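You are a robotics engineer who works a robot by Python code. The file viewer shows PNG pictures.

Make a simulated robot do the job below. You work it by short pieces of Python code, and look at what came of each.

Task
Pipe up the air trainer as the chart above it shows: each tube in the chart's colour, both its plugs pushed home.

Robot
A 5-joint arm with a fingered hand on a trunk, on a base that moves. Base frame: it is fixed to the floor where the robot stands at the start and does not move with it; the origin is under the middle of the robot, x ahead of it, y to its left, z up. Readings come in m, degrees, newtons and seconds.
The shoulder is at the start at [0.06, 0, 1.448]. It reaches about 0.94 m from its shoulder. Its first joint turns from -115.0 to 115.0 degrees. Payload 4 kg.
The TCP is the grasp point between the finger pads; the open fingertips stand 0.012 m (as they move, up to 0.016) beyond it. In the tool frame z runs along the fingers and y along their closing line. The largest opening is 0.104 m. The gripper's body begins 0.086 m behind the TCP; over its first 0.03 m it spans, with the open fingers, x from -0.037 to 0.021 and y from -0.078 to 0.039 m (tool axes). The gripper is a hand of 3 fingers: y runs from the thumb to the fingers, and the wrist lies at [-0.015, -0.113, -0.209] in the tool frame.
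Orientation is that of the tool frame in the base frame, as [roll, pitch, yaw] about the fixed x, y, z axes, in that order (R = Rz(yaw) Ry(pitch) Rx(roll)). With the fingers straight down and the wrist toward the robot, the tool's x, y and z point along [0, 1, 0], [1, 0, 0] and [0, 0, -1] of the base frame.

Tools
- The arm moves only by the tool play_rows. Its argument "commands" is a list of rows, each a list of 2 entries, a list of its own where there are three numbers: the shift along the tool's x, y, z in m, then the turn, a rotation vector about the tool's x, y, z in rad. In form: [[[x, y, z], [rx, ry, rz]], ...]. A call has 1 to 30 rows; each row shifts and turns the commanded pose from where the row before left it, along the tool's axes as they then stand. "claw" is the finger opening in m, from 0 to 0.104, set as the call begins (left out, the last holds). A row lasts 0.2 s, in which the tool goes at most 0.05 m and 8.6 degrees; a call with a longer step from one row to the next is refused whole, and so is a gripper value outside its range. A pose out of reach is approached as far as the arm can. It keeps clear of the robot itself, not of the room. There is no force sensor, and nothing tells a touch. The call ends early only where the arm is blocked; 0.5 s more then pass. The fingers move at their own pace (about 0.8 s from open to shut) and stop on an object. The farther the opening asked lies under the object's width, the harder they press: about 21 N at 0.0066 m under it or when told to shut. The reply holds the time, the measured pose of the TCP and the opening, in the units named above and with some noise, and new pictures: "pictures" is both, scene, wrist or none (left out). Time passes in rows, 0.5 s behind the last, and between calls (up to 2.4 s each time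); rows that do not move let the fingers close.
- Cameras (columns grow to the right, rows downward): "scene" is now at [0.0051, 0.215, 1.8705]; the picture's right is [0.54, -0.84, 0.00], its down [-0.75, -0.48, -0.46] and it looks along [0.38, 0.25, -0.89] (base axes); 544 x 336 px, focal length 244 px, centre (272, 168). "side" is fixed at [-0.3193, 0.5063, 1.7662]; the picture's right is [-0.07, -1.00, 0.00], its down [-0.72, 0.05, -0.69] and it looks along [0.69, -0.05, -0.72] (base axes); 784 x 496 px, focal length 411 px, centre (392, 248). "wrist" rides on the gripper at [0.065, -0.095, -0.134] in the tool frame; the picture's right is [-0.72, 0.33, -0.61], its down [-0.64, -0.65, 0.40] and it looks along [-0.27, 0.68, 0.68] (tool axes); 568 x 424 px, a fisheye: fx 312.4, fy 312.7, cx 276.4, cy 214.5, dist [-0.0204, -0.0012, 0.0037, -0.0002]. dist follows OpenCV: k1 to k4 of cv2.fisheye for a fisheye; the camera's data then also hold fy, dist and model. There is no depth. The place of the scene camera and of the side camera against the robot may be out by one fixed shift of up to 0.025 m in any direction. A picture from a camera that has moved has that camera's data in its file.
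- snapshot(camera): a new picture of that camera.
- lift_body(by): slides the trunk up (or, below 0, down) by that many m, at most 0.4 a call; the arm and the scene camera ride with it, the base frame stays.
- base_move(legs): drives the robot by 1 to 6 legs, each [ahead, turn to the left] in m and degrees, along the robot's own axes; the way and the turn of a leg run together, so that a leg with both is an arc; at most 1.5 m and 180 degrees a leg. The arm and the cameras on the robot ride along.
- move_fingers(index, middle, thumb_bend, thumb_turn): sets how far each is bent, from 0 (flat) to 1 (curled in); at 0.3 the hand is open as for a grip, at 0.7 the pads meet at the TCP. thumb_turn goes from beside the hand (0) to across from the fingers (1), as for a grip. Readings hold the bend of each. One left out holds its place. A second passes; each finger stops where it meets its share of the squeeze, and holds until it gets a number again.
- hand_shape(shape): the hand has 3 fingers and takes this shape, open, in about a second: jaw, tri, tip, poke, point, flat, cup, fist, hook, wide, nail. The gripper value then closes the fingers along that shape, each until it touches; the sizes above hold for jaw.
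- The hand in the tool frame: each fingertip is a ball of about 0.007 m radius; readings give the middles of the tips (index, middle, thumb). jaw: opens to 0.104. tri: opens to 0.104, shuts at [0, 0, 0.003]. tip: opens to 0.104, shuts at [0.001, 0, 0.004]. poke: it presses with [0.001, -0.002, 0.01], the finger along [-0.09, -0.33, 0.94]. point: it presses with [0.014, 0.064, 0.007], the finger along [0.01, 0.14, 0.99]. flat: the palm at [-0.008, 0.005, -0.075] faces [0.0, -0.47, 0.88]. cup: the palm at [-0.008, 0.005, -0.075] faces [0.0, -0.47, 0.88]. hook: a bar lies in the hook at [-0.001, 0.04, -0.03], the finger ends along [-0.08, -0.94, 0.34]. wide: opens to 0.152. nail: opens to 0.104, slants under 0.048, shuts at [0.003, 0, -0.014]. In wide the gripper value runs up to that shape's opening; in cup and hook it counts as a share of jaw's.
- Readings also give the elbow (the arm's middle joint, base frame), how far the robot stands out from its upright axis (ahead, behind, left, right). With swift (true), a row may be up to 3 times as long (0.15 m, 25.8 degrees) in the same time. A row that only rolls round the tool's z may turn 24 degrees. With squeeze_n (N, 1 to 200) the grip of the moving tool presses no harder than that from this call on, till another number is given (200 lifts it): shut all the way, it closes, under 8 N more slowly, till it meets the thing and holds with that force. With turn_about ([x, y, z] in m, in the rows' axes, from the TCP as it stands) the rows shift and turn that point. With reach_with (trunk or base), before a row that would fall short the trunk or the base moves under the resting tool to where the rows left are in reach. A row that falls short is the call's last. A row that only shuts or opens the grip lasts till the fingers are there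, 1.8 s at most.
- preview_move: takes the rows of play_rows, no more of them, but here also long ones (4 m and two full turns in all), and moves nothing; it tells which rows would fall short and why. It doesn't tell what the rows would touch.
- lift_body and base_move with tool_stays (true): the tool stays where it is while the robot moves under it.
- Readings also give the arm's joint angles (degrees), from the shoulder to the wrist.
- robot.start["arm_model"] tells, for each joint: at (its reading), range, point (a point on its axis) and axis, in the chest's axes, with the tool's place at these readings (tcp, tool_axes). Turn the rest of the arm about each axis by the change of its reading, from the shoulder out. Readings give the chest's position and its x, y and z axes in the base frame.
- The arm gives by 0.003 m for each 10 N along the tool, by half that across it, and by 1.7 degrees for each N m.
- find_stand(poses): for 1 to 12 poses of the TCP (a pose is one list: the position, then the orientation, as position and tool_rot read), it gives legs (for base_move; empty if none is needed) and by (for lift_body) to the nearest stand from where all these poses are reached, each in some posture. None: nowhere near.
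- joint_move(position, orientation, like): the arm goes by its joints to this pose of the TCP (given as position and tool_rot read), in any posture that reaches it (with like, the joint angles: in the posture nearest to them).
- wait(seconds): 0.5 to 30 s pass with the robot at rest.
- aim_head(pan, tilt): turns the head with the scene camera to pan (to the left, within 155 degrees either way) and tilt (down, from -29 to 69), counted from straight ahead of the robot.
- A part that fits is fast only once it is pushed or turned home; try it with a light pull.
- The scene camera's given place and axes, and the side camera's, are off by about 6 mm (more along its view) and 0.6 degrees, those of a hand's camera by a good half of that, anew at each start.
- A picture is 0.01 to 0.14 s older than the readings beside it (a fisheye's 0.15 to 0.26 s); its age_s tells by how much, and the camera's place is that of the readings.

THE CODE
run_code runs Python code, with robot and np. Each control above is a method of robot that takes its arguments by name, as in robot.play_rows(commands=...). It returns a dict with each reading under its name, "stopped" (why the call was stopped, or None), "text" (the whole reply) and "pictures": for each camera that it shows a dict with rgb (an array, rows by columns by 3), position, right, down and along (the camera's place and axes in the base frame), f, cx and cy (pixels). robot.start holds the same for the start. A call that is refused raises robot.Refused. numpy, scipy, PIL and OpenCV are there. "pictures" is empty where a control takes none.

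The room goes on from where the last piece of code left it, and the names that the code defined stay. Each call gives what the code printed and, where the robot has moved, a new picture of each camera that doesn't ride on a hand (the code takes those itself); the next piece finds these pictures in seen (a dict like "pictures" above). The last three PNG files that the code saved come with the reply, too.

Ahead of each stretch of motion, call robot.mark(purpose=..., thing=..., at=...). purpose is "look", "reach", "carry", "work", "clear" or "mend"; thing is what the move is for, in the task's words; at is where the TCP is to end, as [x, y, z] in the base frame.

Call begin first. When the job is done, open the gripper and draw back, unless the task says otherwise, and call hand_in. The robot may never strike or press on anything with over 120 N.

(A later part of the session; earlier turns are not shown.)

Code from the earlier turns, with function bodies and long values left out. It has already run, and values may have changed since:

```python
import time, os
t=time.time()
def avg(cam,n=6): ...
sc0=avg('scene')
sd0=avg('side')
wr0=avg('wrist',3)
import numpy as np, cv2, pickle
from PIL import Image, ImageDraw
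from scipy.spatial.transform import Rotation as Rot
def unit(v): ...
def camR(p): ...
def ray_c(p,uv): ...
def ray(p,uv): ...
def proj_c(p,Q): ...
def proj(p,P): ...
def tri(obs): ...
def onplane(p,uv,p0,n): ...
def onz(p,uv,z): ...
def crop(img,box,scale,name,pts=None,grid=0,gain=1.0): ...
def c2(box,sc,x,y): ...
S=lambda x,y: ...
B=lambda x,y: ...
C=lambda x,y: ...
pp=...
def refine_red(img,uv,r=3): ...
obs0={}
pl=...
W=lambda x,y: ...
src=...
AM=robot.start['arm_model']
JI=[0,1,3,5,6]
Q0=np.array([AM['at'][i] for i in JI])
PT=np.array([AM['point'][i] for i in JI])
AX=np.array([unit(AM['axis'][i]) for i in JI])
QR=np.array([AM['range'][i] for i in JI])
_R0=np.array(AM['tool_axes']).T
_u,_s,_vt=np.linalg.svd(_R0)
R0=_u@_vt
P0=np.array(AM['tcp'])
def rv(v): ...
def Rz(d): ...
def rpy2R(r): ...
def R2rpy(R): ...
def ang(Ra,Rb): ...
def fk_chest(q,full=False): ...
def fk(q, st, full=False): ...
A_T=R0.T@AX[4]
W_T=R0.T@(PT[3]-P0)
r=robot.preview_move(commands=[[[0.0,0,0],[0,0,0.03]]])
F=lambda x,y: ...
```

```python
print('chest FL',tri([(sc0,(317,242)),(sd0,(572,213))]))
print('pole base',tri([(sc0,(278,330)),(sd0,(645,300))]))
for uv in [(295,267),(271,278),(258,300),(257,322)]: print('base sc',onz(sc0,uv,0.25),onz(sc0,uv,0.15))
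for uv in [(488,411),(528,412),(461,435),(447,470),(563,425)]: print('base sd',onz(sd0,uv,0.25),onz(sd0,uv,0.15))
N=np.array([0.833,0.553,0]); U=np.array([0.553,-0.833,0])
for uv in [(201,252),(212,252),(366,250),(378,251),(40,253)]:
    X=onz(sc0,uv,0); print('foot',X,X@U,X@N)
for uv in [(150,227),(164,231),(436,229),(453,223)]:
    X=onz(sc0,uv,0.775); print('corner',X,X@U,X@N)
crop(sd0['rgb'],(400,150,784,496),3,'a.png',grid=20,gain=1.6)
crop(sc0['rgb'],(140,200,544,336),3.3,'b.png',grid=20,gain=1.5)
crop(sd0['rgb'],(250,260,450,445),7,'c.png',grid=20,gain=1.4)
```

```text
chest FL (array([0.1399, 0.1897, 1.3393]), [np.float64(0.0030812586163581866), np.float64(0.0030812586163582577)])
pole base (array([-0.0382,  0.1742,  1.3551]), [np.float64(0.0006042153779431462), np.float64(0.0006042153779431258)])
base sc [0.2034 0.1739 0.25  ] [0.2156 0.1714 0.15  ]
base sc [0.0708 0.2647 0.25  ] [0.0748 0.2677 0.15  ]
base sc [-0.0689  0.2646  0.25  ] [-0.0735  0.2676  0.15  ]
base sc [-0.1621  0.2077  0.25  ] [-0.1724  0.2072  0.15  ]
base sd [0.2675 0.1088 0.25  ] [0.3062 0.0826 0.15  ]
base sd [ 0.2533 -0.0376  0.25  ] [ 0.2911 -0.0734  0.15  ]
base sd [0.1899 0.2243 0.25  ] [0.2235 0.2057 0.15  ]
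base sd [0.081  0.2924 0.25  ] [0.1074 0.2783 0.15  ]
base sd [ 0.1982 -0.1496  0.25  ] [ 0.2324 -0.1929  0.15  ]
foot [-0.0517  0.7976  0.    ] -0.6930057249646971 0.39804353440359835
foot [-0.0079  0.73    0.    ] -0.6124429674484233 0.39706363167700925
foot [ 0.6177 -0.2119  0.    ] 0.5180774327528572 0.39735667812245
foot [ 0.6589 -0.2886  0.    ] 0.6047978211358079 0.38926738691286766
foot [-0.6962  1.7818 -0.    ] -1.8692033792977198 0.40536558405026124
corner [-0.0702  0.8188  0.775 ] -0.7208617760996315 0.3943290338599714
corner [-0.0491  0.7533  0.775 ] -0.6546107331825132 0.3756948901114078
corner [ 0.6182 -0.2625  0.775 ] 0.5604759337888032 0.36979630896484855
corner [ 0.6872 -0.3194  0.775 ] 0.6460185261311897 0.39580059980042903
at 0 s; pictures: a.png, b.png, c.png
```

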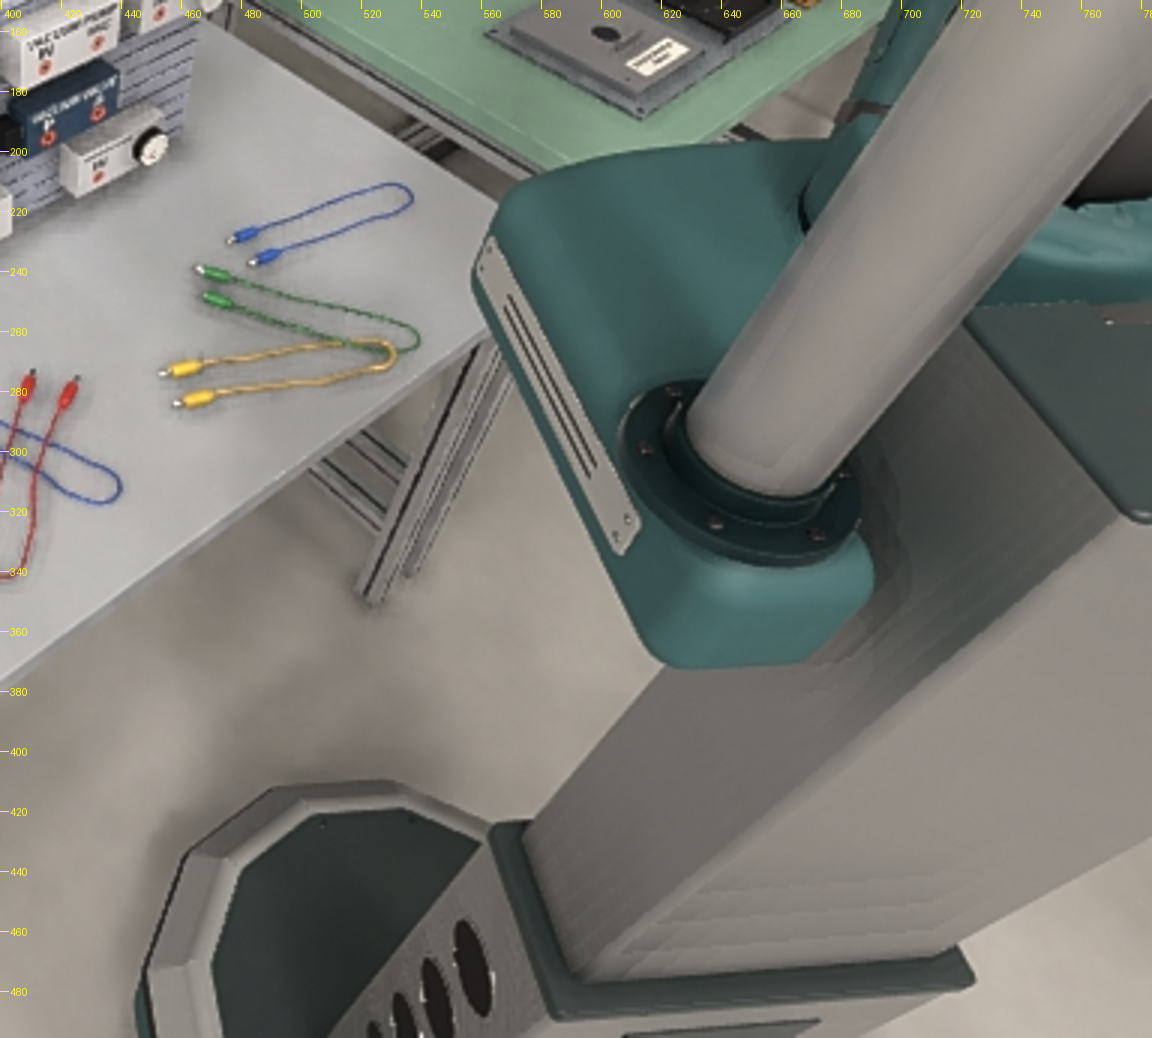

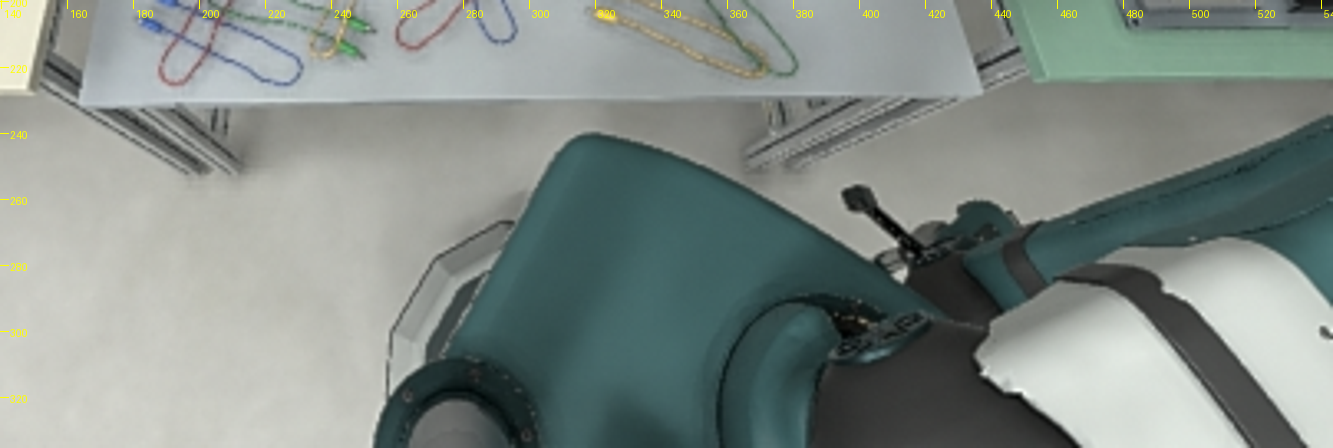

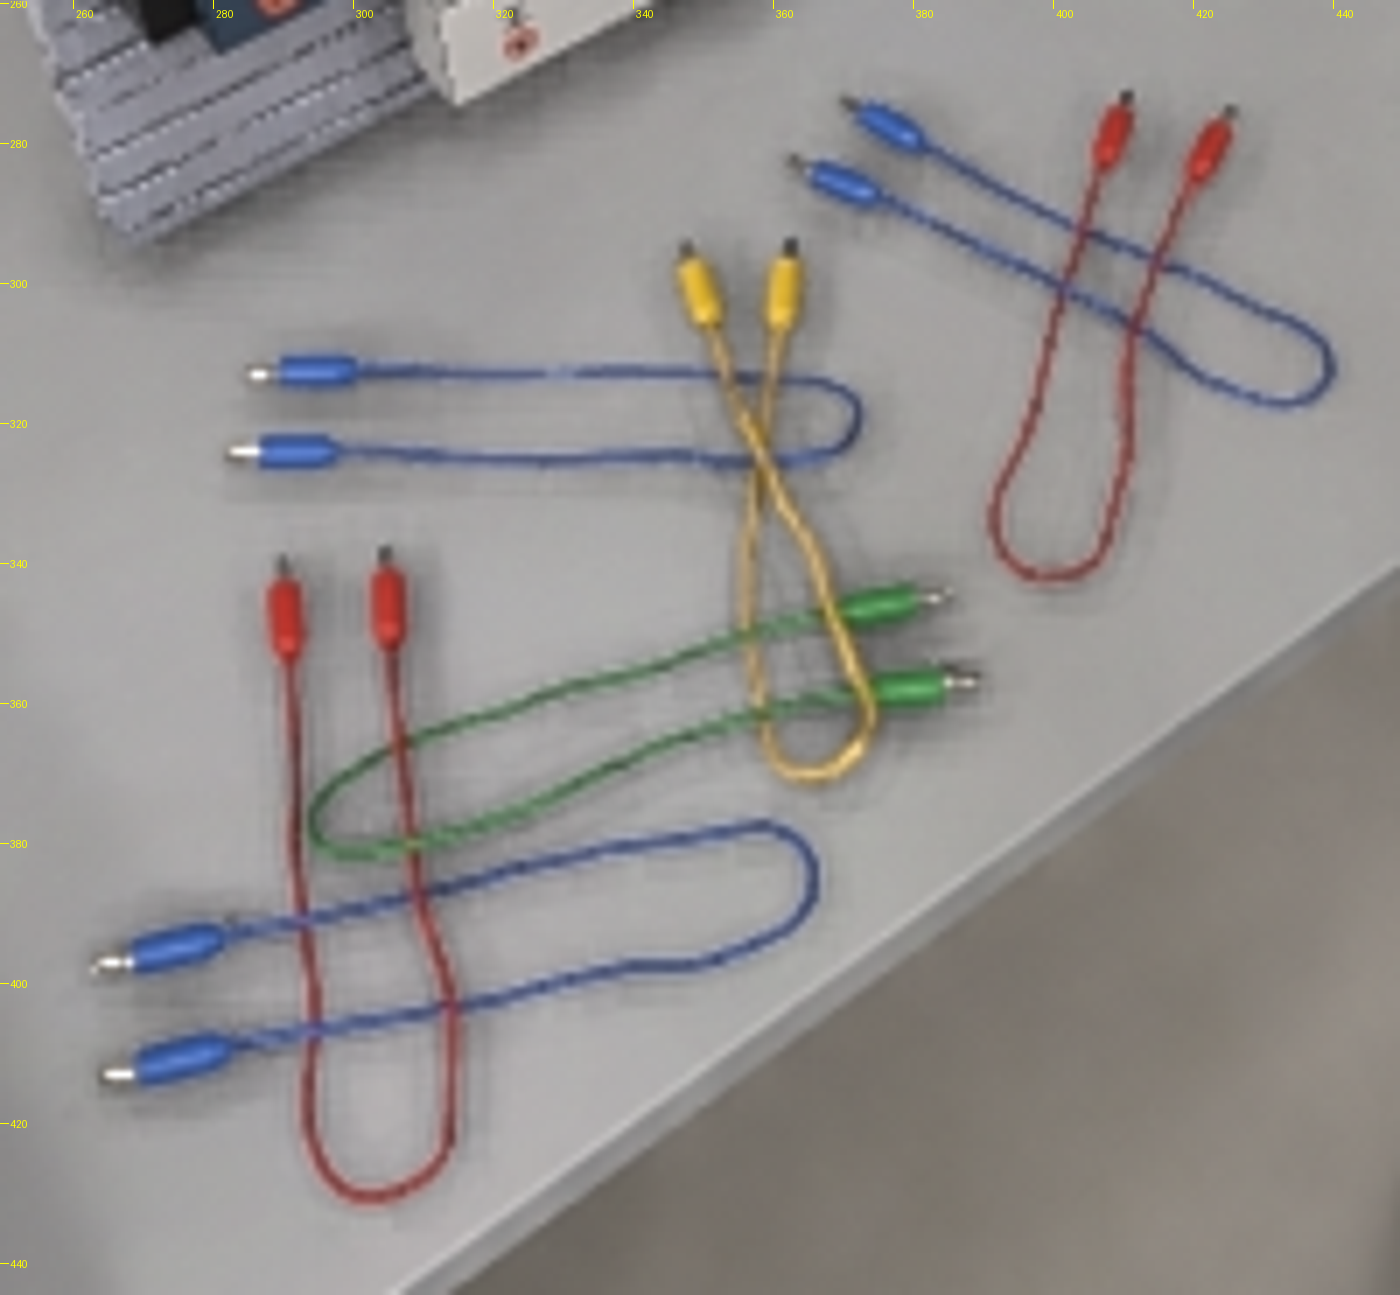

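```python
src=r'''
FT='fingertips at the last pose, as now bent (base frame)'
def prev_tips(rows):
    return np.array(robot.preview_move(commands=rows)[FT])
L1=np.linalg.norm(PT[2]-PT[1]); L2=np.linalg.norm(PT[3]-PT[2])
_p=fk_chest([0,0,0,0,0],True)[2]
_a1=np.degrees(np.arctan2(_p[2][0]-_p[1][0],_p[2][2]-_p[1][2])); _a2=np.degrees(np.arctan2(_p[3][0]-_p[2][0],_p[3][2]-_p[2][2]))
def wrap(a): return (a+180)%360-180
def shoulder(st): return np.array([st[0],st[1],st[3]])+Rz(st[2])@np.array([0.06,0,0])
def ik_pose(p,R,st):
    """q for a pose that (nearly) fits the 5 joints; second value: degrees the roll axis is out of the arm's plane"""
    W=p+R@W_T; a=R@A_T; d=W-shoulder(st); az=np.degrees(np.arctan2(d[1],d[0])); r=np.hypot(d[0],d[1]); D=np.linalg.norm(d)
    if D>=L1+L2-1e-4 or D<0.15: return None,99
    e=np.array([d[0]/r,d[1]/r,0]); l=np.array([-e[1],e[0],0])
    phi=np.degrees(np.arctan2(r,d[2])); A=np.degrees(np.arccos((L1**2+D**2-L2**2)/(2*L1*D))); E=180-np.degrees(np.arccos((L1**2+L2**2-D**2)/(2*L1*L2)))
    q2=phi-A-_a1; q4=E+_a1-_a2; pit=np.degrees(np.arctan2(a@e,a[2]))%360
    q=np.array([wrap(st[2]-az),q2,q4,wrap(pit-q2-q4),0.])
    _,Rq=fk(q,st); w=Rot.from_matrix(Rq.T@R).as_quat(); q[4]=wrap(np.degrees(2*np.arctan2(w[:3]@A_T,w[3])))
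    return q,np.degrees(np.arcsin(a@l))
def qok(q,m=2): return q is not None and np.all(q>QR[:,0]+m) and np.all(q<QR[:,1]-m)
def grasp_R(pdir,s,th,rho=0):
    p=unit(pdir); up=unit(np.array([0,0,1.])-p*p[2]); t=np.radians(th)
    z=-np.cos(t)*up+np.sin(t)*p; x=s*(np.cos(t)*p+np.sin(t)*up)
    return rv(p*np.radians(rho))@np.array([x,np.cross(z,x),z]).T
def align(pt,pdir):
    """a rotation taking tool direction pt to pdir, with tool y level as near as may be"""
    pt=unit(pt); p=unit(pdir); up=unit(np.array([0,0,1.])-p*p[2])
    e=unit(np.cross(pt,[0,1,0])); e=e if e[2]<0 else -e
    return np.array([p,up,np.cross(p,up)]).T@np.array([pt,e,np.cross(pt,e)])
from scipy.optimize import brentq
def solve_axis(ct,pt,C,pdir,st,lim=110):
    """poses with tool point ct at C and tool direction pt along pdir: list of (rho,p,R,q)"""
    p=unit(pdir); Rr=align(pt,p); S=shoulder(st); w=Rr@(W_T-ct); a=Rr@A_T
    def rot(v,t): return np.multiply.outer(np.cos(t),v-p*(p@v))+np.multiply.outer(np.sin(t),np.cross(p,v))+p*(p@v)
    def f(t):
        d=C+rot(w,t)-S; b=rot(a,t); return d[...,0]*b[...,1]-d[...,1]*b[...,0]
    ts=np.radians(np.linspace(-lim,lim,45)); v=f(ts); out=[]
    for i in np.nonzero(v[:-1]*v[1:]<0)[0]:
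        t=brentq(f,ts[i],ts[i+1],xtol=1e-7); R=rv(p*t)@Rr; P=C-R@ct; q,_=ik_pose(P,R,st)
        if qok(q): out.append((np.degrees(t),P,R,q))
    out.sort(key=lambda o:(o[2]@A_T)[2])
    return out
def ptool(s,th): return np.array([s*np.cos(np.radians(th)),0,np.sin(np.radians(th))])
'''
open('lib2.py','w').write(src); exec(src)
print(ik_pose(*fk([10,60,100,-40,35],[0.1,0.2,20,1.2]),[0.1,0.2,20,1.2]))
t0=prev_tips([[[0,0,0],[0,0,0]]]); print(t0)
for ax in np.eye(3): print((prev_tips([[list(ax*3),[0,0,0]]])-t0).mean(0)/3)
print(R0.T, rpy2R(robot.start['tool_rot']).T)
print(t0-(R0@np.array(robot.start['fingertips']).T).T)
# panel frame, first estimate
PX=np.array([tri([(sc0,a),(sd0,b)])[0] for a,b in obs0.values()])
u_,s_,vt=np.linalg.svd(PX[:,:2]-PX[:,:2].mean(0)); U=np.array([*vt[0],0]); U*=np.sign(U[0]); N=np.cross([0,0,1],U); print(U,N,np.degrees(np.arctan2(N[1],N[0])))
for k,x in zip(obs0,PX): print(k,round(x@U,4),round(x@N,4),round(x[2],4))
C7=lambda x,y:c2((250,260),7,x,y)
ends={'B1a':(C7(248,375),C7(360,371)),'B1b':(C7(227,453),C7(341,451)),'R1a':(C7(283,559),C7(288,662)),'R1b':(C7(385,549),C7(389,652)),'B2a':(C7(92,965),C7(228,936)),'B2b':(C7(100,1076),C7(235,1048)),
'Y1a':(C7(686,245),C7(709,328)),'Y1b':(C7(791,240),C7(783,328)),'G1a':(C7(953,594),C7(838,611)),'G1b':(C7(979,680),C7(865,692)),'B3a':(C7(788,160),C7(880,197)),'B3b':(C7(842,100),C7(926,145)),'R2a':(C7(1128,93),C7(1104,172)),'R2b':(C7(1232,107),C7(1195,186)),
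'Y2a':(C(853,338),C(910,326)),'Y2b':(C(870,379),C(927,366)),'G2a':(C(902,232),C(950,246)),'G2b':(C(897,198),C(950,211)),'B4a':(C(942,163),C(986,146)),'B4b':(C(972,192),C(1014,176))}
plugs={}
for k,(a,b) in ends.items():
    A=onz(sd0,a,0.787); Bq=onz(sd0,b,0.787); d=unit(A-Bq); c=tri([(sc0,pl[k][0]),(sd0,pl[k][1])])[0]; c[2]=0.787; plugs[k]=(c,d)
    print(k,round(c@U,3),round(c@N,3),round(np.degrees(np.arctan2(-d@U,d@N)),1),round(np.linalg.norm(A-Bq),4))
```

```text
(array([ 10.0055,  59.9861, 100.0091, -40.0054,  34.9973]), np.float64(0.004800839747257571))
[[ 0.349 -0.167  1.016]
 [ 0.34  -0.181  1.015]
 [ 0.248 -0.106  1.017]]
Traceback (most recent call last):
  File "code6", line 49, in <module>
    for ax in np.eye(3): print((prev_tips([[list(ax*3),[0,0,0]]])-t0).mean(0)/3)
                                ~~~~~~~~~^^^^^^^^^^^^^^^^^^^^^^^^
Refused: 3.0 is not a number from -1.5 to 1.5
at 0 s; pictures: scene, side
```

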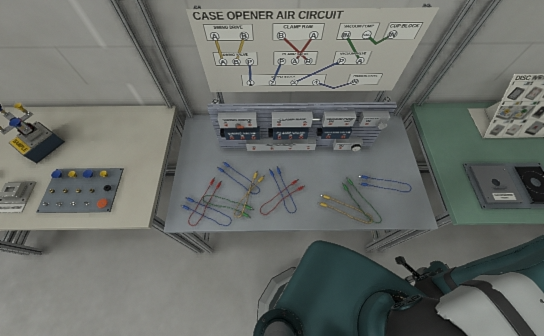

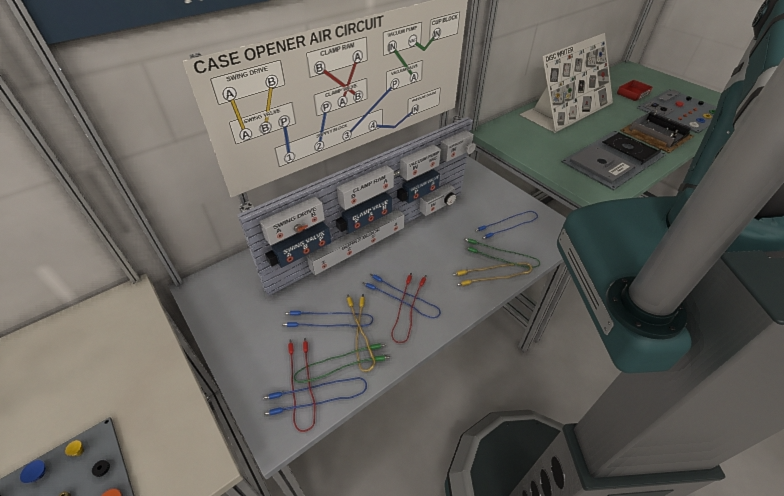

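```python
t0=prev_tips([[[0,0,0],[0,0,0]]])
for ax in np.eye(3): print((prev_tips([[list(ax*1.4),[0,0,0]]])-t0).mean(0)/1.4)
print(R0.T, rpy2R(robot.start['tool_rot']).T)
print(t0-(R0@np.array(robot.start['fingertips']).T).T)
PX=np.array([tri([(sc0,a),(sd0,b)])[0] for a,b in obs0.values()])
u_,s_,vt=np.linalg.svd(PX[:,:2]-PX[:,:2].mean(0)); U=np.array([*vt[0],0]); U*=np.sign(U[0]); N=np.cross([0,0,1],U); print(U,N,np.degrees(np.arctan2(N[1],N[0])))
for k,x in zip(obs0,PX): print(k,round(x@U,4),round(x@N,4),round(x[2],4))
C7=lambda x,y:c2((250,260),7,x,y)
ends={'B1a':(C7(248,375),C7(360,371)),'B1b':(C7(227,453),C7(341,451)),'R1a':(C7(283,559),C7(288,662)),'R1b':(C7(385,549),C7(389,652)),'B2a':(C7(92,965),C7(228,936)),'B2b':(C7(100,1076),C7(235,1048)),
'Y1a':(C7(686,245),C7(709,328)),'Y1b':(C7(791,240),C7(783,328)),'G1a':(C7(953,594),C7(838,611)),'G1b':(C7(979,680),C7(865,692)),'B3a':(C7(788,160),C7(880,197)),'B3b':(C7(842,100),C7(926,145)),'R2a':(C7(1128,93),C7(1104,172)),'R2b':(C7(1232,107),C7(1195,186)),
'Y2a':(C(853,338),C(910,326)),'Y2b':(C(870,379),C(927,366)),'G2a':(C(902,232),C(950,246)),'G2b':(C(897,198),C(950,211)),'B4a':(C(942,163),C(986,146)),'B4b':(C(972,192),C(1014,176))}
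plugs={}
for k,(a,b) in ends.items():
    A=onz(sd0,a,0.787); Bq=onz(sd0,b,0.787); d=unit(A-Bq); c=tri([(sc0,pl[k][0]),(sd0,pl[k][1])])[0]; c[2]=0.787; plugs[k]=(c,d)
    print(k,round(c@U,3),round(c@N,3),round(np.degrees(np.arctan2(-d@U,d@N)),1),round(np.linalg.norm(A-Bq),4))
```

```text
[0.561  0.8279 0.0071]
[ 0.8279 -0.561   0.    ]
[ 0.0038  0.0055 -0.9998]
[[ 0.5609  0.8279  0.0067]
 [ 0.8279 -0.5609 -0.    ]
 [ 0.0037  0.0055 -1.    ]] [[ 0.5592  0.829   0.007 ]
 [ 0.829  -0.5592 -0.    ]
 [ 0.0039  0.0058 -1.    ]]
[[ 0.297  -0.1388  1.0189]
 [ 0.2968 -0.1387  1.0184]
 [ 0.2968 -0.1398  1.0186]]
[ 0.5573 -0.8303  0.    ] [ 0.8303  0.5573 -0.    ] 33.872523019313476
SD_A -0.3645 0.7724 1.0316
SD_B -0.2644 0.7725 1.0308
CR_B -0.1387 0.7737 1.0286
CR_A -0.0292 0.7716 1.0304
VP_IN 0.083 0.7742 1.027
VP_VAC 0.152 0.7715 1.0281
CB_IN 0.2382 0.7703 1.0286
SV_A -0.3547 0.7723 0.9361
SV_B -0.3046 0.7707 0.9377
SV_P -0.2547 0.7711 0.9365
CV_P -0.135 0.7711 0.9358
CV_A -0.0834 0.7729 0.9327
CV_B -0.0338 0.7724 0.933
VV_P 0.0922 0.7723 0.9323
VV_A 0.1611 0.7699 0.9333
S1 -0.2602 0.7706 0.8427
S2 -0.1698 0.7711 0.8397
S3 -0.0799 0.769 0.8409
S4 0.0127 0.7744 0.8357
PG_IN 0.1729 0.7725 0.8355
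B1a -0.4 0.709 54.5 0.0455
B1b -0.424 0.681 53.2 0.0454
R1a -0.463 0.621 -25.9 0.0453
R1b -0.43 0.602 -27.7 0.0453
B2a -0.555 0.528 65.0 0.0467
B2b -0.571 0.491 64.3 0.0452
Y1a -0.255 0.65 -21.4 0.0447
Y1b -0.225 0.63 -39.3 0.0455
G1a -0.28 0.486 -118.4 0.0445
G1b -0.293 0.452 -121.3 0.0429
B3a -0.174 0.66 25.4 0.0455
B3b -0.137 0.676 17.8 0.0456
R2a -0.063 0.612 -52.7 0.0463
R2b -0.036 0.579 -60.5 0.0481
Y2a 0.083 0.532 67.0 0.0474
Y2b 0.063 0.493 67.8 0.0467
G2a 0.179 0.581 29.1 0.0405
G2b 0.204 0.607 32.2 0.045
B4a 0.286 0.637 79.4 0.0463
B4b 0.275 0.596 78.6 0.0432
at 0 s; pictures: scene, side
```

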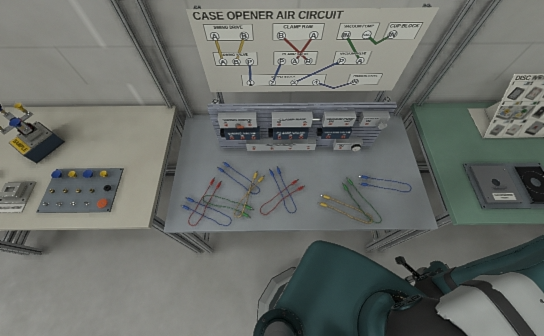

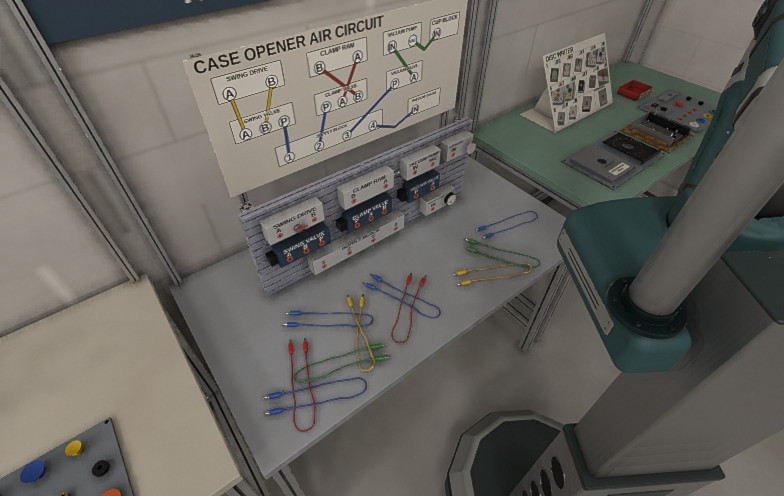

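```python
AZN=np.degrees(np.arctan2(N[1],N[0]))
ports={k:x for k,x in zip(obs0,PX)}
def UN(u,n,z=0): return u*U+n*N+np.array([0,0,z])
def un(X): return np.array([X@U,X@N,X[2]])
def stand(u,n,h,z=1.2):
    X=UN(u,n); return np.array([X[0],X[1],AZN+h,z])
def level_grasps(c,d,st,ths=np.arange(15,62,2.5)):
    out=[]
    for s in (1,-1):
        for th in ths:
            for rho,P,R,q in solve_axis(np.array([0.001,0,0.004]),ptool(s,th),c,d,st,lim=25): out.append((s,th,rho,q))
    return out
def base_ok(u,n):
    if n>0.24: return False
    for lu in(-0.63,-0.69,0.53,0.60):
        if np.hypot(u-lu,n-0.40)<0.38: return False
    return True
def th_level(c,d,st):
    # tilt for a level pinch, analytic enough
    res=[]
    for s in(1,-1):
        f=lambda th:ik_err(c,d,st,s,th)
        ts=np.arange(0,71,10); v=np.array([f(t) for t in ts])
        for i in np.nonzero(v[:-1]*v[1:]<0)[0]:
            th=brentq(f,ts[i],ts[i+1],xtol=0.01); R=grasp_R(d,s,th); q,_=ik_pose(c,R,st)
            if qok(q): res.append((s,th,q))
    return res
def ik_err(c,d,st,s,th,rho=0):
    R=grasp_R(d,s,th,rho); w=c+R@W_T-shoulder(st); a=R@A_T; return w[0]*a[1]-w[1]*a[0]
jobs={'B1':('S2','CV_P'),'B2':('S1','SV_P'),'B3':('S3','VV_P'),'B4':('S4','PG_IN'),'R1':('CV_B','CR_B'),'R2':('CV_A','CR_A'),'Y1':('SV_A','SD_A'),'Y2':('SV_B','SD_B'),'G1':('VV_A','VP_IN'),'G2':('VP_VAC','CB_IN')}
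for t,ps in jobs.items():
    print(t)
    for n in (0.02,0.12,0.22):
        for u in np.arange(-0.8,0.85,0.05):
            if not base_ok(u,n): continue
            c,d=plugs[t+'a']; h=np.degrees(np.arctan2(u-c@U,c@N-n)); st=stand(u,n,h)
            ga=[g for g in th_level(c,d,st) if 25<g[1]<55]
            if not ga: continue
            gb=th_level(*plugs[t+'b'],st); s,th,q=ga[0]
            ins=[len(solve_axis(np.zeros(3),ptool(s,th),ports[k]-0.015*N,N,st))>0 for k in ps]
            print('   u%.2f n%.2f s%d th%.0f'%(u,n,s,th),[(g[0],round(g[1])) for g in gb],ins,np.round(q))
```

```text
B1
   u-0.40 n0.02 s1 th28 [(1, 33)] [True, True] [  3.  68.  94. -28.  42.]
   u-0.35 n0.02 s1 th34 [(1, 39)] [True, True] [  3.  69.  95. -33.  48.]
   u-0.30 n0.02 s1 th40 [(1, 47)] [True, True] [  3.  71.  95. -38.  54.]
   u-0.25 n0.02 s1 th47 [(1, 57)] [True, True] [  3.  74.  94. -45.  61.]
   u-0.35 n0.12 s1 th34 [(1, 40)] [True, True] [  4.  65. 114. -48.  48.]
   u-0.30 n0.12 s1 th41 [(1, 49)] [True, True] [  4.  68. 114. -55.  55.]
   u-0.25 n0.12 s1 th51 [(1, 65)] [True, True] [  4.  73. 112. -64.  64.]
B2
   u-0.45 n0.02 s1 th28 [(1, 33)] [True, True] [  4.  63. 126. -54.  42.]
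   u-0.40 n0.02 s1 th35 [(1, 41)] [True, True] [  4.  66. 124. -60.  50.]
   u-0.35 n0.02 s1 th44 [(1, 53)] [True, True] [  4.  70. 122. -66.  58.]
   u-0.30 n0.02 s1 th55 [] [True, True] [  4.  75. 117. -75.  67.]
   u-0.35 n0.12 s1 th52 [] [True, True] [  6.  79. 132. -91.  65.]
B3
   u-0.55 n0.02 s1 th27 [(1, 34)] [False, False] [  3.  73.  81. -18.  41.]
   u-0.50 n0.02 s1 th31 [(1, 39)] [True, False] [  3.  71.  88. -26.  45.]
   u-0.45 n0.02 s1 th36 [(1, 45)] [True, False] [  3.  70.  94. -34.  50.]
   u-0.40 n0.02 s1 th42 [(1, 53)] [True, True] [  3.  71.  99. -43.  56.]
   u-0.35 n0.02 s1 th50 [(1, 66)] [True, True] [  4.  74. 102. -55.  63.]
   u-0.35 n0.12 s1 th43 [(1, 53)] [True, True] [  4.  69. 119. -62.  57.]
   u-0.30 n0.12 s1 th54 [] [True, True] [  4.  75. 119. -76.  66.]
B4
   u0.55 n0.02 s1 th26 [(1, 30)] [False, True] [  3.  67.  98. -29.  40.]
   u0.60 n0.02 s1 th31 [(1, 35)] [False, True] [  3.  69.  94. -30.  45.]
   u0.65 n0.02 s1 th36 [(1, 41)] [False, True] [  3.  72.  90. -31.  50.]
   u0.70 n0.02 s1 th42 [(1, 48)] [False, True] [  3.  75.  84. -33.  56.]
   u0.75 n0.02 s1 th48 [(1, 57)] [False, False] [  3.  79.  78. -34.  61.]
   u-0.10 n0.22 s-1 th30 [(-1, 33)] [True, True] [  2.  94.  29. 103. 136.]
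   u-0.05 n0.22 s-1 th25 [(-1, 27)] [True, True] [  1.  81.  56.  87. 142.]
R1
   u-0.30 n0.02 s-1 th52 [(-1, 55)] [True, True] [ -3.  70. 110. -60. -65.]
   u-0.25 n0.02 s-1 th44 [(-1, 45)] [True, True] [ -2.  67. 107. -48. -58.]
   u-0.20 n0.02 s-1 th37 [(-1, 38)] [True, True] [ -2.  66. 102. -39. -52.]
   u-0.15 n0.02 s-1 th32 [(-1, 32)] [True, True] [ -1.  67.  96. -30. -46.]
   u-0.10 n0.02 s-1 th28 [(-1, 28)] [True, True] [ -1.  68.  89. -22. -41.]
   u-0.30 n0.12 s-1 th45 [(-1, 48)] [True, True] [ -3.  67. 125. -68. -59.]
   u-0.25 n0.12 s-1 th37 [(-1, 39)] [True, True] [ -2.  63. 122. -56. -52.]
   u-0.20 n0.12 s-1 th32 [(-1, 32)] [True, True] [ -2.  62. 118. -47. -46.]
   u-0.15 n0.12 s-1 th27 [(-1, 27)] [True, True] [ -1.  61. 112. -38. -40.]
   u-0.25 n0.22 s-1 th31 [(-1, 32)] [True, True] [ -2.  62. 135. -64. -45.]
   u-0.20 n0.22 s-1 th25 [(-1, 26)] [True, True] [ -1.  60. 131. -54. -38.]
R2
   u-0.15 n0.02 s-1 th45 [(-1, 38)] [True, True] [ -2.  67. 114. -56. -59.]
   u-0.10 n0.02 s-1 th37 [(-1, 31)] [True, True] [ -2.  64. 114. -48. -52.]
   u-0.05 n0.02 s-1 th31 [(-1, 26)] [True, True] [ -2.  62. 113. -42. -45.]
   u0.00 n0.02 s-1 th26 [(-1, 21)] [True, True] [ -1.  62. 111. -37. -39.]
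   u-0.15 n0.12 s-1 th47 [(-1, 41)] [True, True] [ -3.  69. 129. -75. -61.]
   u-0.10 n0.12 s-1 th38 [(-1, 33)] [True, True] [ -2.  64. 130. -65. -52.]
   u-0.05 n0.12 s-1 th30 [(-1, 26)] [True, True] [ -2.  61. 129. -57. -44.]
   u-0.15 n0.22 s-1 th50 [(-1, 46)] [True, True] [ -4.  78. 140. -97. -64.]
   u-0.10 n0.22 s-1 th38 [] [True, True] [ -3.  70. 142. -84. -53.]
   u-0.05 n0.22 s-1 th29 [] [True, True] [ -2.  66. 143. -74. -43.]
Y1
   u0.00 n0.02 s-1 th48 [(-1, 25)] [True, True] [ -2.  70.  99. -46. -61.]
   u0.05 n0.02 s-1 th41 [(-1, 22)] [True, True] [ -2.  70.  93. -36. -55.]
   u0.10 n0.02 s-1 th36 [(-1, 18)] [True, False] [ -1.  71.  86. -26. -50.]
   u0.15 n0.02 s-1 th31 [(-1, 15)] [False, False] [ -1.  73.  78. -18. -45.]
   u0.20 n0.02 s-1 th28 [(-1, 13)] [False, False] [ -1.  76.  68.  -9. -41.]
   u-0.05 n0.12 s-1 th48 [(-1, 27)] [True, True] [ -3.  68. 119. -65. -62.]
   u0.00 n0.12 s-1 th40 [(-1, 22)] [True, True] [ -2.  65. 115. -52. -55.]
   u0.05 n0.12 s-1 th35 [(-1, 18)] [True, True] [ -2.  64. 110. -43. -49.]
   u0.10 n0.12 s-1 th30 [(-1, 14)] [True, True] [ -1.  64. 104. -34. -44.]
   u0.15 n0.12 s-1 th26 [(-1, 11)] [True, True] [ -1.  65.  97. -26. -39.]
   u-0.10 n0.22 s-1 th49 [(-1, 28)] [True, True] [ -4.  72. 134. -85. -63.]
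   u-0.05 n0.22 s-1 th40 [(-1, 22)] [True, True] [ -3.  66. 132. -70. -54.]
   u0.00 n0.22 s-1 th33 [(-1, 18)] [True, True] [ -2.  62. 129. -59. -47.]
   u0.05 n0.22 s-1 th28 [(-1, 13)] [True, True] [ -1.  60. 124. -49. -41.]
Y2
   u0.20 n0.02 s1 th28 [(1, 31)] [False, True] [  4.  63. 125. -52.  41.]
   u0.25 n0.02 s1 th34 [(1, 38)] [False, True] [  4.  65. 123. -57.  48.]
   u0.30 n0.02 s1 th42 [(1, 48)] [False, True] [  4.  69. 121. -63.  56.]
   u0.35 n0.02 s1 th52 [(1, 62)] [False, False] [  4.  74. 116. -70.  65.]
   u0.20 n0.12 s1 th30 [(1, 34)] [True, True] [  5.  67. 138. -72.  43.]
   u0.25 n0.12 s1 th38 [(1, 46)] [True, True] [  6.  71. 136. -78.  53.]
G1
   u-0.30 n0.02 s1 th27 [(1, 33)] [False, True] [  -5.   76.   72.   77. -140.]
   u-0.25 n0.02 s1 th35 [(1, 45)] [True, True] [  -5.   81.   64.   84. -131.]
   u-0.20 n0.02 s1 th46 [(1, 62)] [True, True] [  -5.   90.   48.   98. -120.]
   u-0.30 n0.12 s1 th28 [(1, 36)] [True, True] [  -6.   67.   97.   61. -139.]
   u-0.25 n0.12 s1 th39 [(1, 55)] [True, True] [  -7.   73.   88.   71. -126.]
   u-0.25 n0.22 s1 th50 [] [True, True] [ -11.   74.  101.   64. -117.]
G2
   u-0.10 n0.02 s1 th27 [(1, 23)] [True, True] [  3.  65. 107. -36.  40.]
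   u-0.05 n0.02 s1 th32 [(1, 27)] [True, True] [  4.  65. 112. -44.  46.]
   u0.00 n0.02 s1 th38 [(1, 32)] [True, True] [  4.  67. 115. -53.  52.]
   u0.05 n0.02 s1 th46 [(1, 38)] [True, True] [  4.  71. 117. -64.  60.]
   u-0.05 n0.12 s1 th26 [(1, 22)] [True, True] [  4.  62. 126. -53.  39.]
   u0.00 n0.12 s1 th32 [(1, 27)] [True, True] [  5.  65. 130. -62.  46.]
   u0.05 n0.12 s1 th39 [(1, 32)] [True, True] [  5.  70. 132. -73.  54.]
   u0.10 n0.12 s1 th51 [(1, 40)] [True, True] [  5.  77. 131. -88.  64.]
   u0.05 n0.22 s1 th32 [(1, 26)] [True, True] [  6.  72. 143. -83.  46.]
   u0.10 n0.22 s1 th42 [(1, 33)] [True, True] [  7.  81. 143. -97.  56.]
at 0 s; pictures: none, as the robot has not moved
```

```python
src=r'''
import time
class G: pass
g=G(); g.last=robot.start; g.log=[]; g.pics=[]; g.cmd=None
def note(r,tag=''):
    if 'position' in r:
        g.last=r; g.log.append((tag,{k:v for k,v in r.items() if k not in('pictures','text')},g.cmd))
    for k,p in r.get('pictures',{}).items(): keep(k,p,tag)
    if r.get('stopped'): print('STOPPED',r['stopped'])
    return r
def keep(k,p,tag):
    p=dict(p); p['cam']=k; p['tag']=tag; p['rd']={a:b for a,b in g.last.items() if a not in('pictures','text','arm_model')}; p['cmd']=g.cmd; p['id']=len(g.pics); g.pics.append(p); return p
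def snap(cam='wrist',tag=''):
    return keep(cam,robot.snapshot(camera=cam)['pictures'][cam],tag)
def state(r=None):
    r=r or g.last; c=r['chest position']; a=r['chest axes'][0]
    return np.array([c[0],c[1],np.degrees(np.arctan2(a[1],a[0])),c[2]])
def qnow(r=None): return np.array([(r or g.last)['joint angles'][i] for i in JI])
def meas(r=None):
    r=r or g.last; return np.array(r['position']),rpy2R(r['tool_rot'])
def get_cmd():
    """where the commanded pose stands, from previews (nothing moves)"""
    T=np.array(g.last['fingertips']); A=[]; B=[]
    for s in ([0,0,0],[1.3004,0,0],[0,1.3007,0],[0,0,-1.3002]):
        A.append(T+s); B.append(prev_tips([[list(map(float,s)),[0,0,0]]]))
    A=np.vstack(A); B=np.vstack(B); R=Rot.align_vectors(B-B.mean(0),A-A.mean(0))[0].as_matrix()
    return B.mean(0)-R@A.mean(0),R
def to_rows(poses,start=None):
    p,R=start or g.cmd; rows=[]
    for p2,R2 in poses:
        rows.append([[float(x) for x in R.T@(p2-p)],[float(x) for x in Rot.from_matrix(R.T@R2).as_rotvec()]]); p,R=p2,R2
    return rows
def fit_pos(P,pitch,q7,st,q0):
    q=np.array(q0,float)
    def mk(x): return np.array([x[0],x[1],x[2],pitch-x[1]-x[2],q7])
    x=q[:3].copy()
    for i in range(30):
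        e=P-fk(mk(x),st)[0]
        if np.linalg.norm(e)<2e-6: break
        J=np.array([(fk(mk(x+d*0.01),st)[0]-(P-e))/0.01 for d in np.eye(3)]).T
        dx=np.linalg.lstsq(J,e,rcond=None)[0]; x+=dx*min(1,10/np.abs(dx).max())
    else: raise RuntimeError('no IK at %s'%P)
    return mk(x)
def resample(dense,v=0.04,w=7.5,acc=3,vend=None):
    """dense list of (p,R) -> one pose per row, easing in and out"""
    c=np.array([0]+[max(np.linalg.norm(b[0]-a[0])/v,ang(a[1],b[1])/w,1e-9) for a,b in zip(dense,dense[1:])]).cumsum()
    n=1
    while True:
        k=np.arange(n)+1.; sp=np.minimum(1,np.minimum(k/acc,(n+1-k)/(vend or acc)))
        if sp.sum()>=c[-1]: break
        n+=1
    out=[]
    for s in sp.cumsum()/sp.sum()*c[-1]:
        i=min(np.searchsorted(c,s-1e-12),len(c)-1); i=max(i,1); f=(s-c[i-1])/(c[i]-c[i-1]); a,b=dense[i-1],dense[i]
        out.append((a[0]+f*(b[0]-a[0]),a[1]@rv(f*Rot.from_matrix(a[1].T@b[1]).as_rotvec())))
    return out
def chaikin(P,it=3):
    P=[np.asarray(p,float) for p in P]
    for _ in range(it):
        if len(P)<3: break
        Q=[P[0]]
        for i,(a,b) in enumerate(zip(P,P[1:])):
            if i>0: Q.append(.75*a+.25*b)
            if i<len(P)-2: Q.append(.25*a+.75*b)
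        P=Q+[P[-1]]
    return P
def dense_path(keys,st,step=0.012):
    """keys: poses that fit the arm; TCP runs on the rounded polyline, hand pitch and roll blend along it"""
    V=[]
    for p,R in keys:
        q,e=ik_pose(p,R,st)
        if q is None: raise RuntimeError('key out of reach')
        V.append(np.r_[p,q[1]+q[2]+q[3],q[4]])
    V=chaikin(V); q=ik_pose(*keys[0],st)[0]; out=[keys[0]]; qs=[q]
    for a,b in zip(V,V[1:]):
        n=int(max(np.linalg.norm(b[:3]-a[:3])/step,np.abs(b[3:]-a[3:]).max()/3))+1
        for f in np.arange(1,n+1)/n:
            x=a+f*(b-a); q=fit_pos(x[:3],x[3],x[4],st,q); out.append(fk(q,st)); qs.append(q)
    out[-1]=keys[-1]
    qs=np.array(qs)
    if np.any(qs<QR[:,0]) or np.any(qs>QR[:,1]): print('JOINT RANGE',qs.min(0),qs.max(0))
    return out
def play(poses,tag='',**kw):
    rows=to_rows(poses); r=None
    for i in range(0,len(rows),30):
        r=robot.play_rows(commands=rows[i:i+30],**kw); g.cmd=poses[min(i+30,len(rows))-1]; note(r,tag)
        if r.get('stopped'): print(r['text'][:400]); g.cmd=get_cmd(); break
    return r
def show(r=None):
    p,R=meas(r); r=r or g.last
    print('t',r['clock'],'tcp unz',un(p),'err mm (u,n,z)',np.round(1e3*un(p-g.cmd[0]),1),'rot err',np.round(np.degrees(Rot.from_matrix(R@g.cmd[1].T).as_rotvec()),2),'w',r['grip_width'],'q',qnow(r),'chest',state(r))
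def UN(u,n,z=0): return u*U+n*N+np.array([0,0,z])
def un(X): return np.array([X@U,X@N,X[2]])
def ik_err(c,d,st,s,th,rho=0,ct=np.zeros(3)):
    R=grasp_R(d,s,th,rho); w=c+R@(W_T-ct)-shoulder(st); a=R@A_T; return w[0]*a[1]-w[1]*a[0]
def th_level(c,d,st,rho=0,ct=np.zeros(3)):
    res=[]
    for s in(1,-1):
        f=lambda th:ik_err(c,d,st,s,th,rho,ct)
        ts=np.arange(0,71,10); v=np.array([f(t) for t in ts])
        for i in np.nonzero(v[:-1]*v[1:]<0)[0]:
            th=brentq(f,ts[i],ts[i+1],xtol=0.001); R=grasp_R(d,s,th,rho); q,_=ik_pose(c-R@ct,R,st)
            if qok(q): res.append((s,th,q))
    return res
'''
open('lib3.py','w').write(src); exec(src)
g.cmd=get_cmd(); print(g.cmd[0],ang(g.cmd[1],R0))
st=state(); st2=st.copy(); st2[3]=1.2
c,d=plugs['Y1a']; (s,th,q),=[x for x in th_level(c,d,st2) if x[0]==-1]; print(s,th,q)
for k in('SV_A','SD_A'): print([(round(o[0]),o[3]) for o in solve_axis(np.zeros(3),ptool(s,th),ports[k]-0.015*N,N,st2)])
R=grasp_R(d,s,th); p1=c+[0,0,0.12+0.25]
q1,e=ik_pose(p1,R,st); print(q1,e)
qa=ik_pose(*g.cmd,st)[0]
dense=[g.cmd]+[fk(qa+f*(q1-qa),st) for f in np.linspace(0,1,60)[1:]]
poses=resample(dense,v=0.048,w=8.2); print(len(poses)); print(np.array([un(p[0]) for p in poses[::3]]))
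print(robot.preview_move(commands=to_rows(poses))['text'])
```

```text
[ 0.2968 -0.139   1.019 ] 0.01453546105245802
-1 41.258972278619176 [-61.2769  71.5526  87.4474 -32.1024 -55.5532]
[(-23, array([-64.904 ,  75.885 ,  38.4381,  27.7529, -80.5043]))]
[(-23, array([-65.4769,  68.522 ,  37.1485,  36.1325, -79.7767]))]
[-61.2769  53.5839  98.2309 -24.9172 -55.5532] 9.40347782193868e-09
22
[[ 0.2842  0.1779  1.0177]
 [ 0.2934  0.266   1.0117]
 [ 0.2686  0.3802  1.0162]
 [ 0.1983  0.4948  1.0332]
 [ 0.0931  0.5831  1.0597]
 [-0.0319  0.6371  1.0926]
 [-0.1655  0.6561  1.1301]
 [-0.2549  0.6503  1.1571]]
every row is in reach
fingertips at the last pose, as now bent (base frame): [[0.383, 0.63, 1.151], [0.396, 0.634, 1.162], [0.412, 0.517, 1.156]]
at 0 s; pictures: scene, side
```

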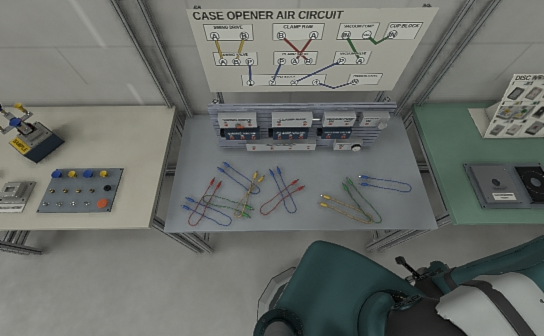

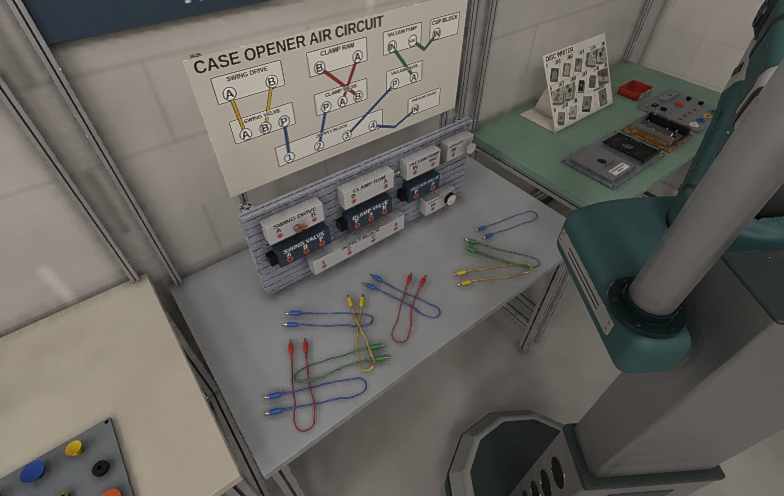

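```python
keep('scene',sc0,'start'); keep('side',sd0,'start'); keep('wrist',wr0,'start')
for p in g.pics: p.pop('raw',None)
robot.mark(purpose='reach',thing='yellow tube, first plug',at=[float(x) for x in c])
r=note(robot.hand_shape(shape='tip'),'shape'); print(r['text'])
r=play(poses,'over Y1a high',claw=0.03,pictures='both'); print(r['text']); show()
w1=[p for p in g.pics if p['cam']=='wrist'][-1]
crop(w1['rgb'],(0,0,568,424),2.2,'a.png',grid=50)
```

```text
clock: 0.9
position: [0.2968, -0.1391, 1.0199]
tool_rot: [-180.0, -0.4, 56.0]
grip_width: 0.103
shape: tip
bend: [0.31, 0.9, 0.3, 0.97]
fingertips: [[0.0016, 0.0581, 0.0037], [-0.0082, -0.0027, -0.042], [0.0006, -0.0594, 0.0016]]
joint angles: [33.6, 67.5, 0.0, 146.4, 0.0, -70.9, 0.6]
elbow: [0.3344, -0.1792, 1.5428]
trunk travel left (down, up): [-0.961, 0.029]
robot x, y, heading: [-0.0013, -0.0026, 0.0]
stands out: [0.416, 0.286, 0.326, 0.326]
chest position: [0.0004, 0.0012, 1.4478]
chest axes: [[1.0, 0.0, 0.0], [0.0, 1.0, 0.0], [0.0, 0.0, 1.0]]
head pan, tilt: [32.9, 62.8]
clock: 5.8
position: [0.3985, 0.5738, 1.158]
tool_rot: [-179.9, 41.0, -167.6]
grip_width: 0.0311
shape: tip
bend: [0.58, 0.93, 0.58, 1.0]
fingertips: [[0.0004, 0.022, 0.0032], [-0.0081, -0.0047, -0.0478], [0.0003, -0.0227, 0.0034]]
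joint angles: [-61.2, 53.5, 0.0, 98.0, 0.0, -24.4, -55.4]
elbow: [0.2031, 0.2604, 1.6186]
joints allow a turn about the tool's z of: [0.0, 0.0]
trunk travel left (down, up): [-0.961, 0.029]
robot x, y, heading: [-0.0013, -0.0026, 0.0]
stands out: [0.419, 0.286, 0.615, 0.326]
chest position: [0.0004, 0.0015, 1.4478]
chest axes: [[1.0, 0.0, 0.0], [0.0, 1.0, -0.0002], [0.0, 0.0002, 1.0]]
head pan, tilt: [32.9, 62.8]
t 5.8 tcp unz [-0.2543  0.6507  1.158 ] err mm (u,n,z) [0.6 0.4 0.9] rot err [-0.14  0.24 -0.13] w 0.0311 q [-61.2  53.5  98.  -24.4 -55.4] chest [0.0004 0.0015 0.     1.4478]
at 6 s; pictures: scene, side, a.png
```

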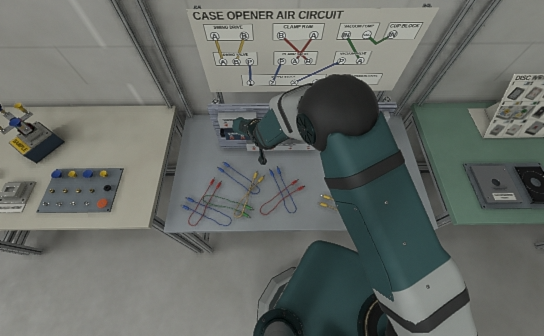

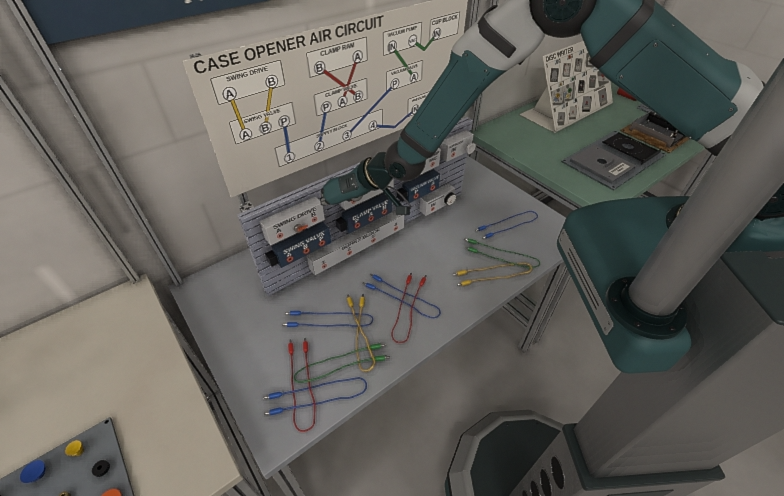

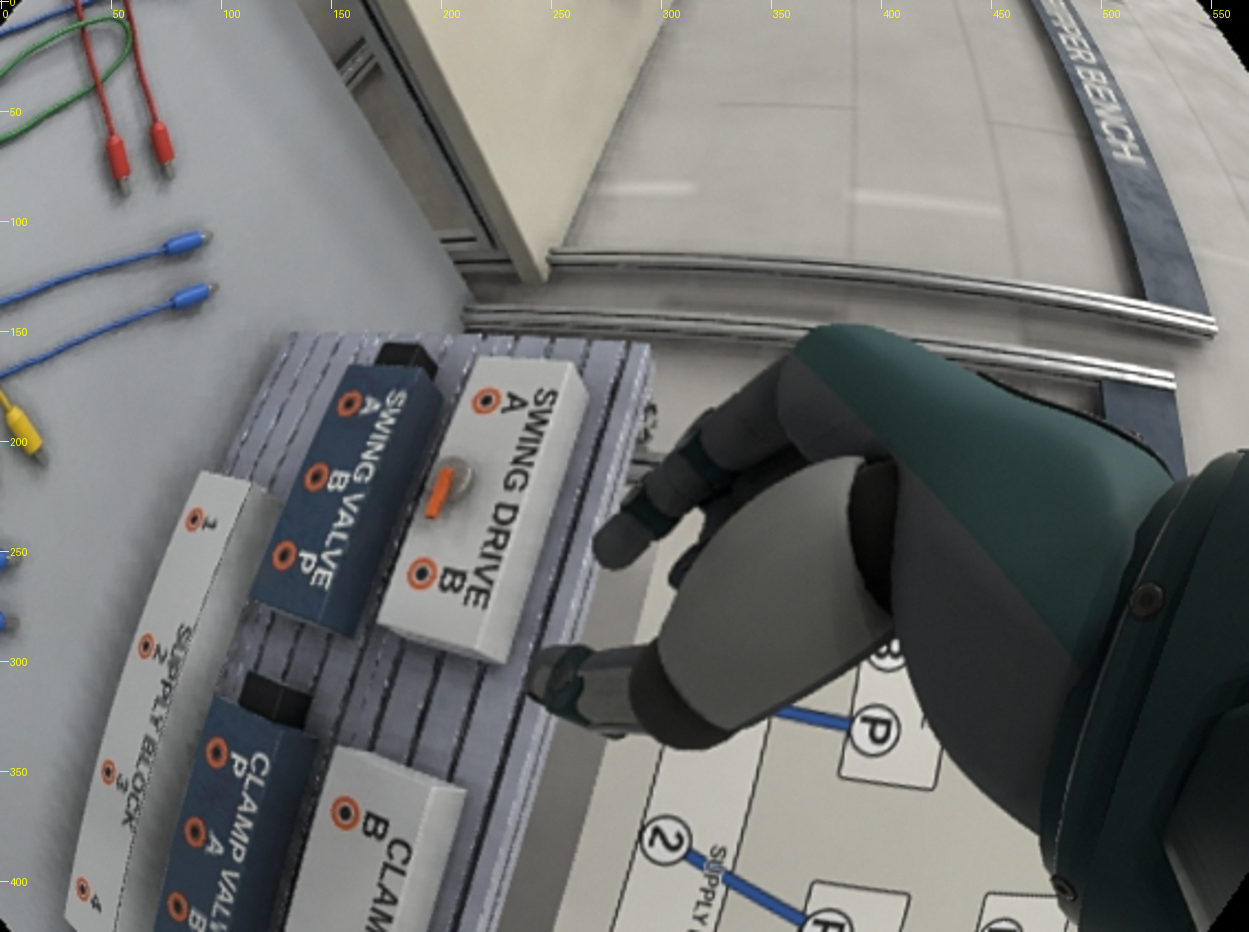

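```python
r=note(robot.lift_body(by=-0.25),'lower'); print(r['text'])
cm=get_cmd(); print(un(cm[0]),un(g.cmd[0]),ang(cm[1],g.cmd[1])); g.cmd=cm; show()
w2=snap('wrist','over Y1a'); s2=snap('scene','over Y1a'); d2=snap('side','over Y1a')
crop(w2['rgb'],(0,0,568,424),2.2,'a.png',grid=50)
print({k:v for k,v in w2.items() if k not in('rgb','rd')})
p,R=meas(); print(R.T@(w2['position']-p)); print(R.T@camR(w2))
for w in (g.pics[2],w1):
    p,R=meas(w['rd']); print(R.T@(w['position']-p)); print(R.T@camR(w)); print(fk(qnow(w['rd']),state(w['rd']))[0]-p)
```

```text
clock: 9.5
position: [0.3979, 0.5737, 0.9089]
tool_rot: [180.0, 41.0, -167.7]
grip_width: 0.0311
shape: tip
bend: [0.58, 0.93, 0.58, 1.0]
fingertips: [[0.0004, 0.022, 0.0032], [-0.0081, -0.0047, -0.0478], [0.0003, -0.0227, 0.0034]]
joint angles: [-61.2, 53.6, 0.0, 98.0, 0.0, -24.5, -55.3]
elbow: [0.2024, 0.2584, 1.3717]
trunk travel left (down, up): [-0.711, 0.279]
robot x, y, heading: [-0.0013, -0.0026, 0.0]
stands out: [0.418, 0.286, 0.616, 0.326]
chest position: [-0.0002, 0.0017, 1.1992]
chest axes: [[1.0, 0.0, 0.0], [0.0, 1.0, -0.0004], [0.0, 0.0004, 1.0]]
head pan, tilt: [32.9, 62.8]
[-0.2537  0.6506  0.9085] [-0.2549  0.6503  1.1571] 0.05769991062212654
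t 9.5 tcp unz [-0.2546  0.6501  0.9089] err mm (u,n,z) [-0.9 -0.5  0.4] rot err [-0.07  0.31 -0.14] w 0.0311 q [-61.2  53.6  98.  -24.5 -55.3] chest [-0.0002  0.0017  0.      1.1992]
{'position': array([0.2854, 0.4528, 0.9681]), 'right': array([0.0668, 0.3476, 0.9352]), 'down': array([ 0.8706, -0.4782,  0.1155]), 'along': array([ 0.4874,  0.8065, -0.3346]), 'f': 312.4, 'cx': 276.4, 'cy': 214.5, 'fy': 312.7, 'dist': array([-0.0204, -0.0012,  0.0037, -0.0002]), 'model': 'fisheye', 'age_s': 0.205, 'cam': 'wrist', 'tag': 'over Y1a', 'cmd': (array([0.3988, 0.5732, 0.9085]), array([[-0.7335, -0.2154,  0.6447],
       [-0.1618,  0.9765,  0.1422],
       [-0.6602, -0.    , -0.7511]])), 'id': 5}
[ 0.0636 -0.0942 -0.1337]
[[-0.7187 -0.6409 -0.2696]
 [ 0.3254 -0.6527  0.6842]
 [-0.6144  0.404   0.6777]]
[ 0.0663 -0.0941 -0.1343]
[[-0.7194 -0.6399 -0.2702]
 [ 0.3248 -0.6538  0.6834]
 [-0.614   0.4039  0.6782]]
[ 0.0009  0.0012 -0.001 ]
[ 0.0645 -0.0944 -0.1338]
[[-0.7183 -0.641  -0.2703]
 [ 0.325  -0.6528  0.6843]
 [-0.6151  0.4037  0.6772]]
[0.0004 0.0008 0.    ]
at 10 s; pictures: scene, side, a.png
```

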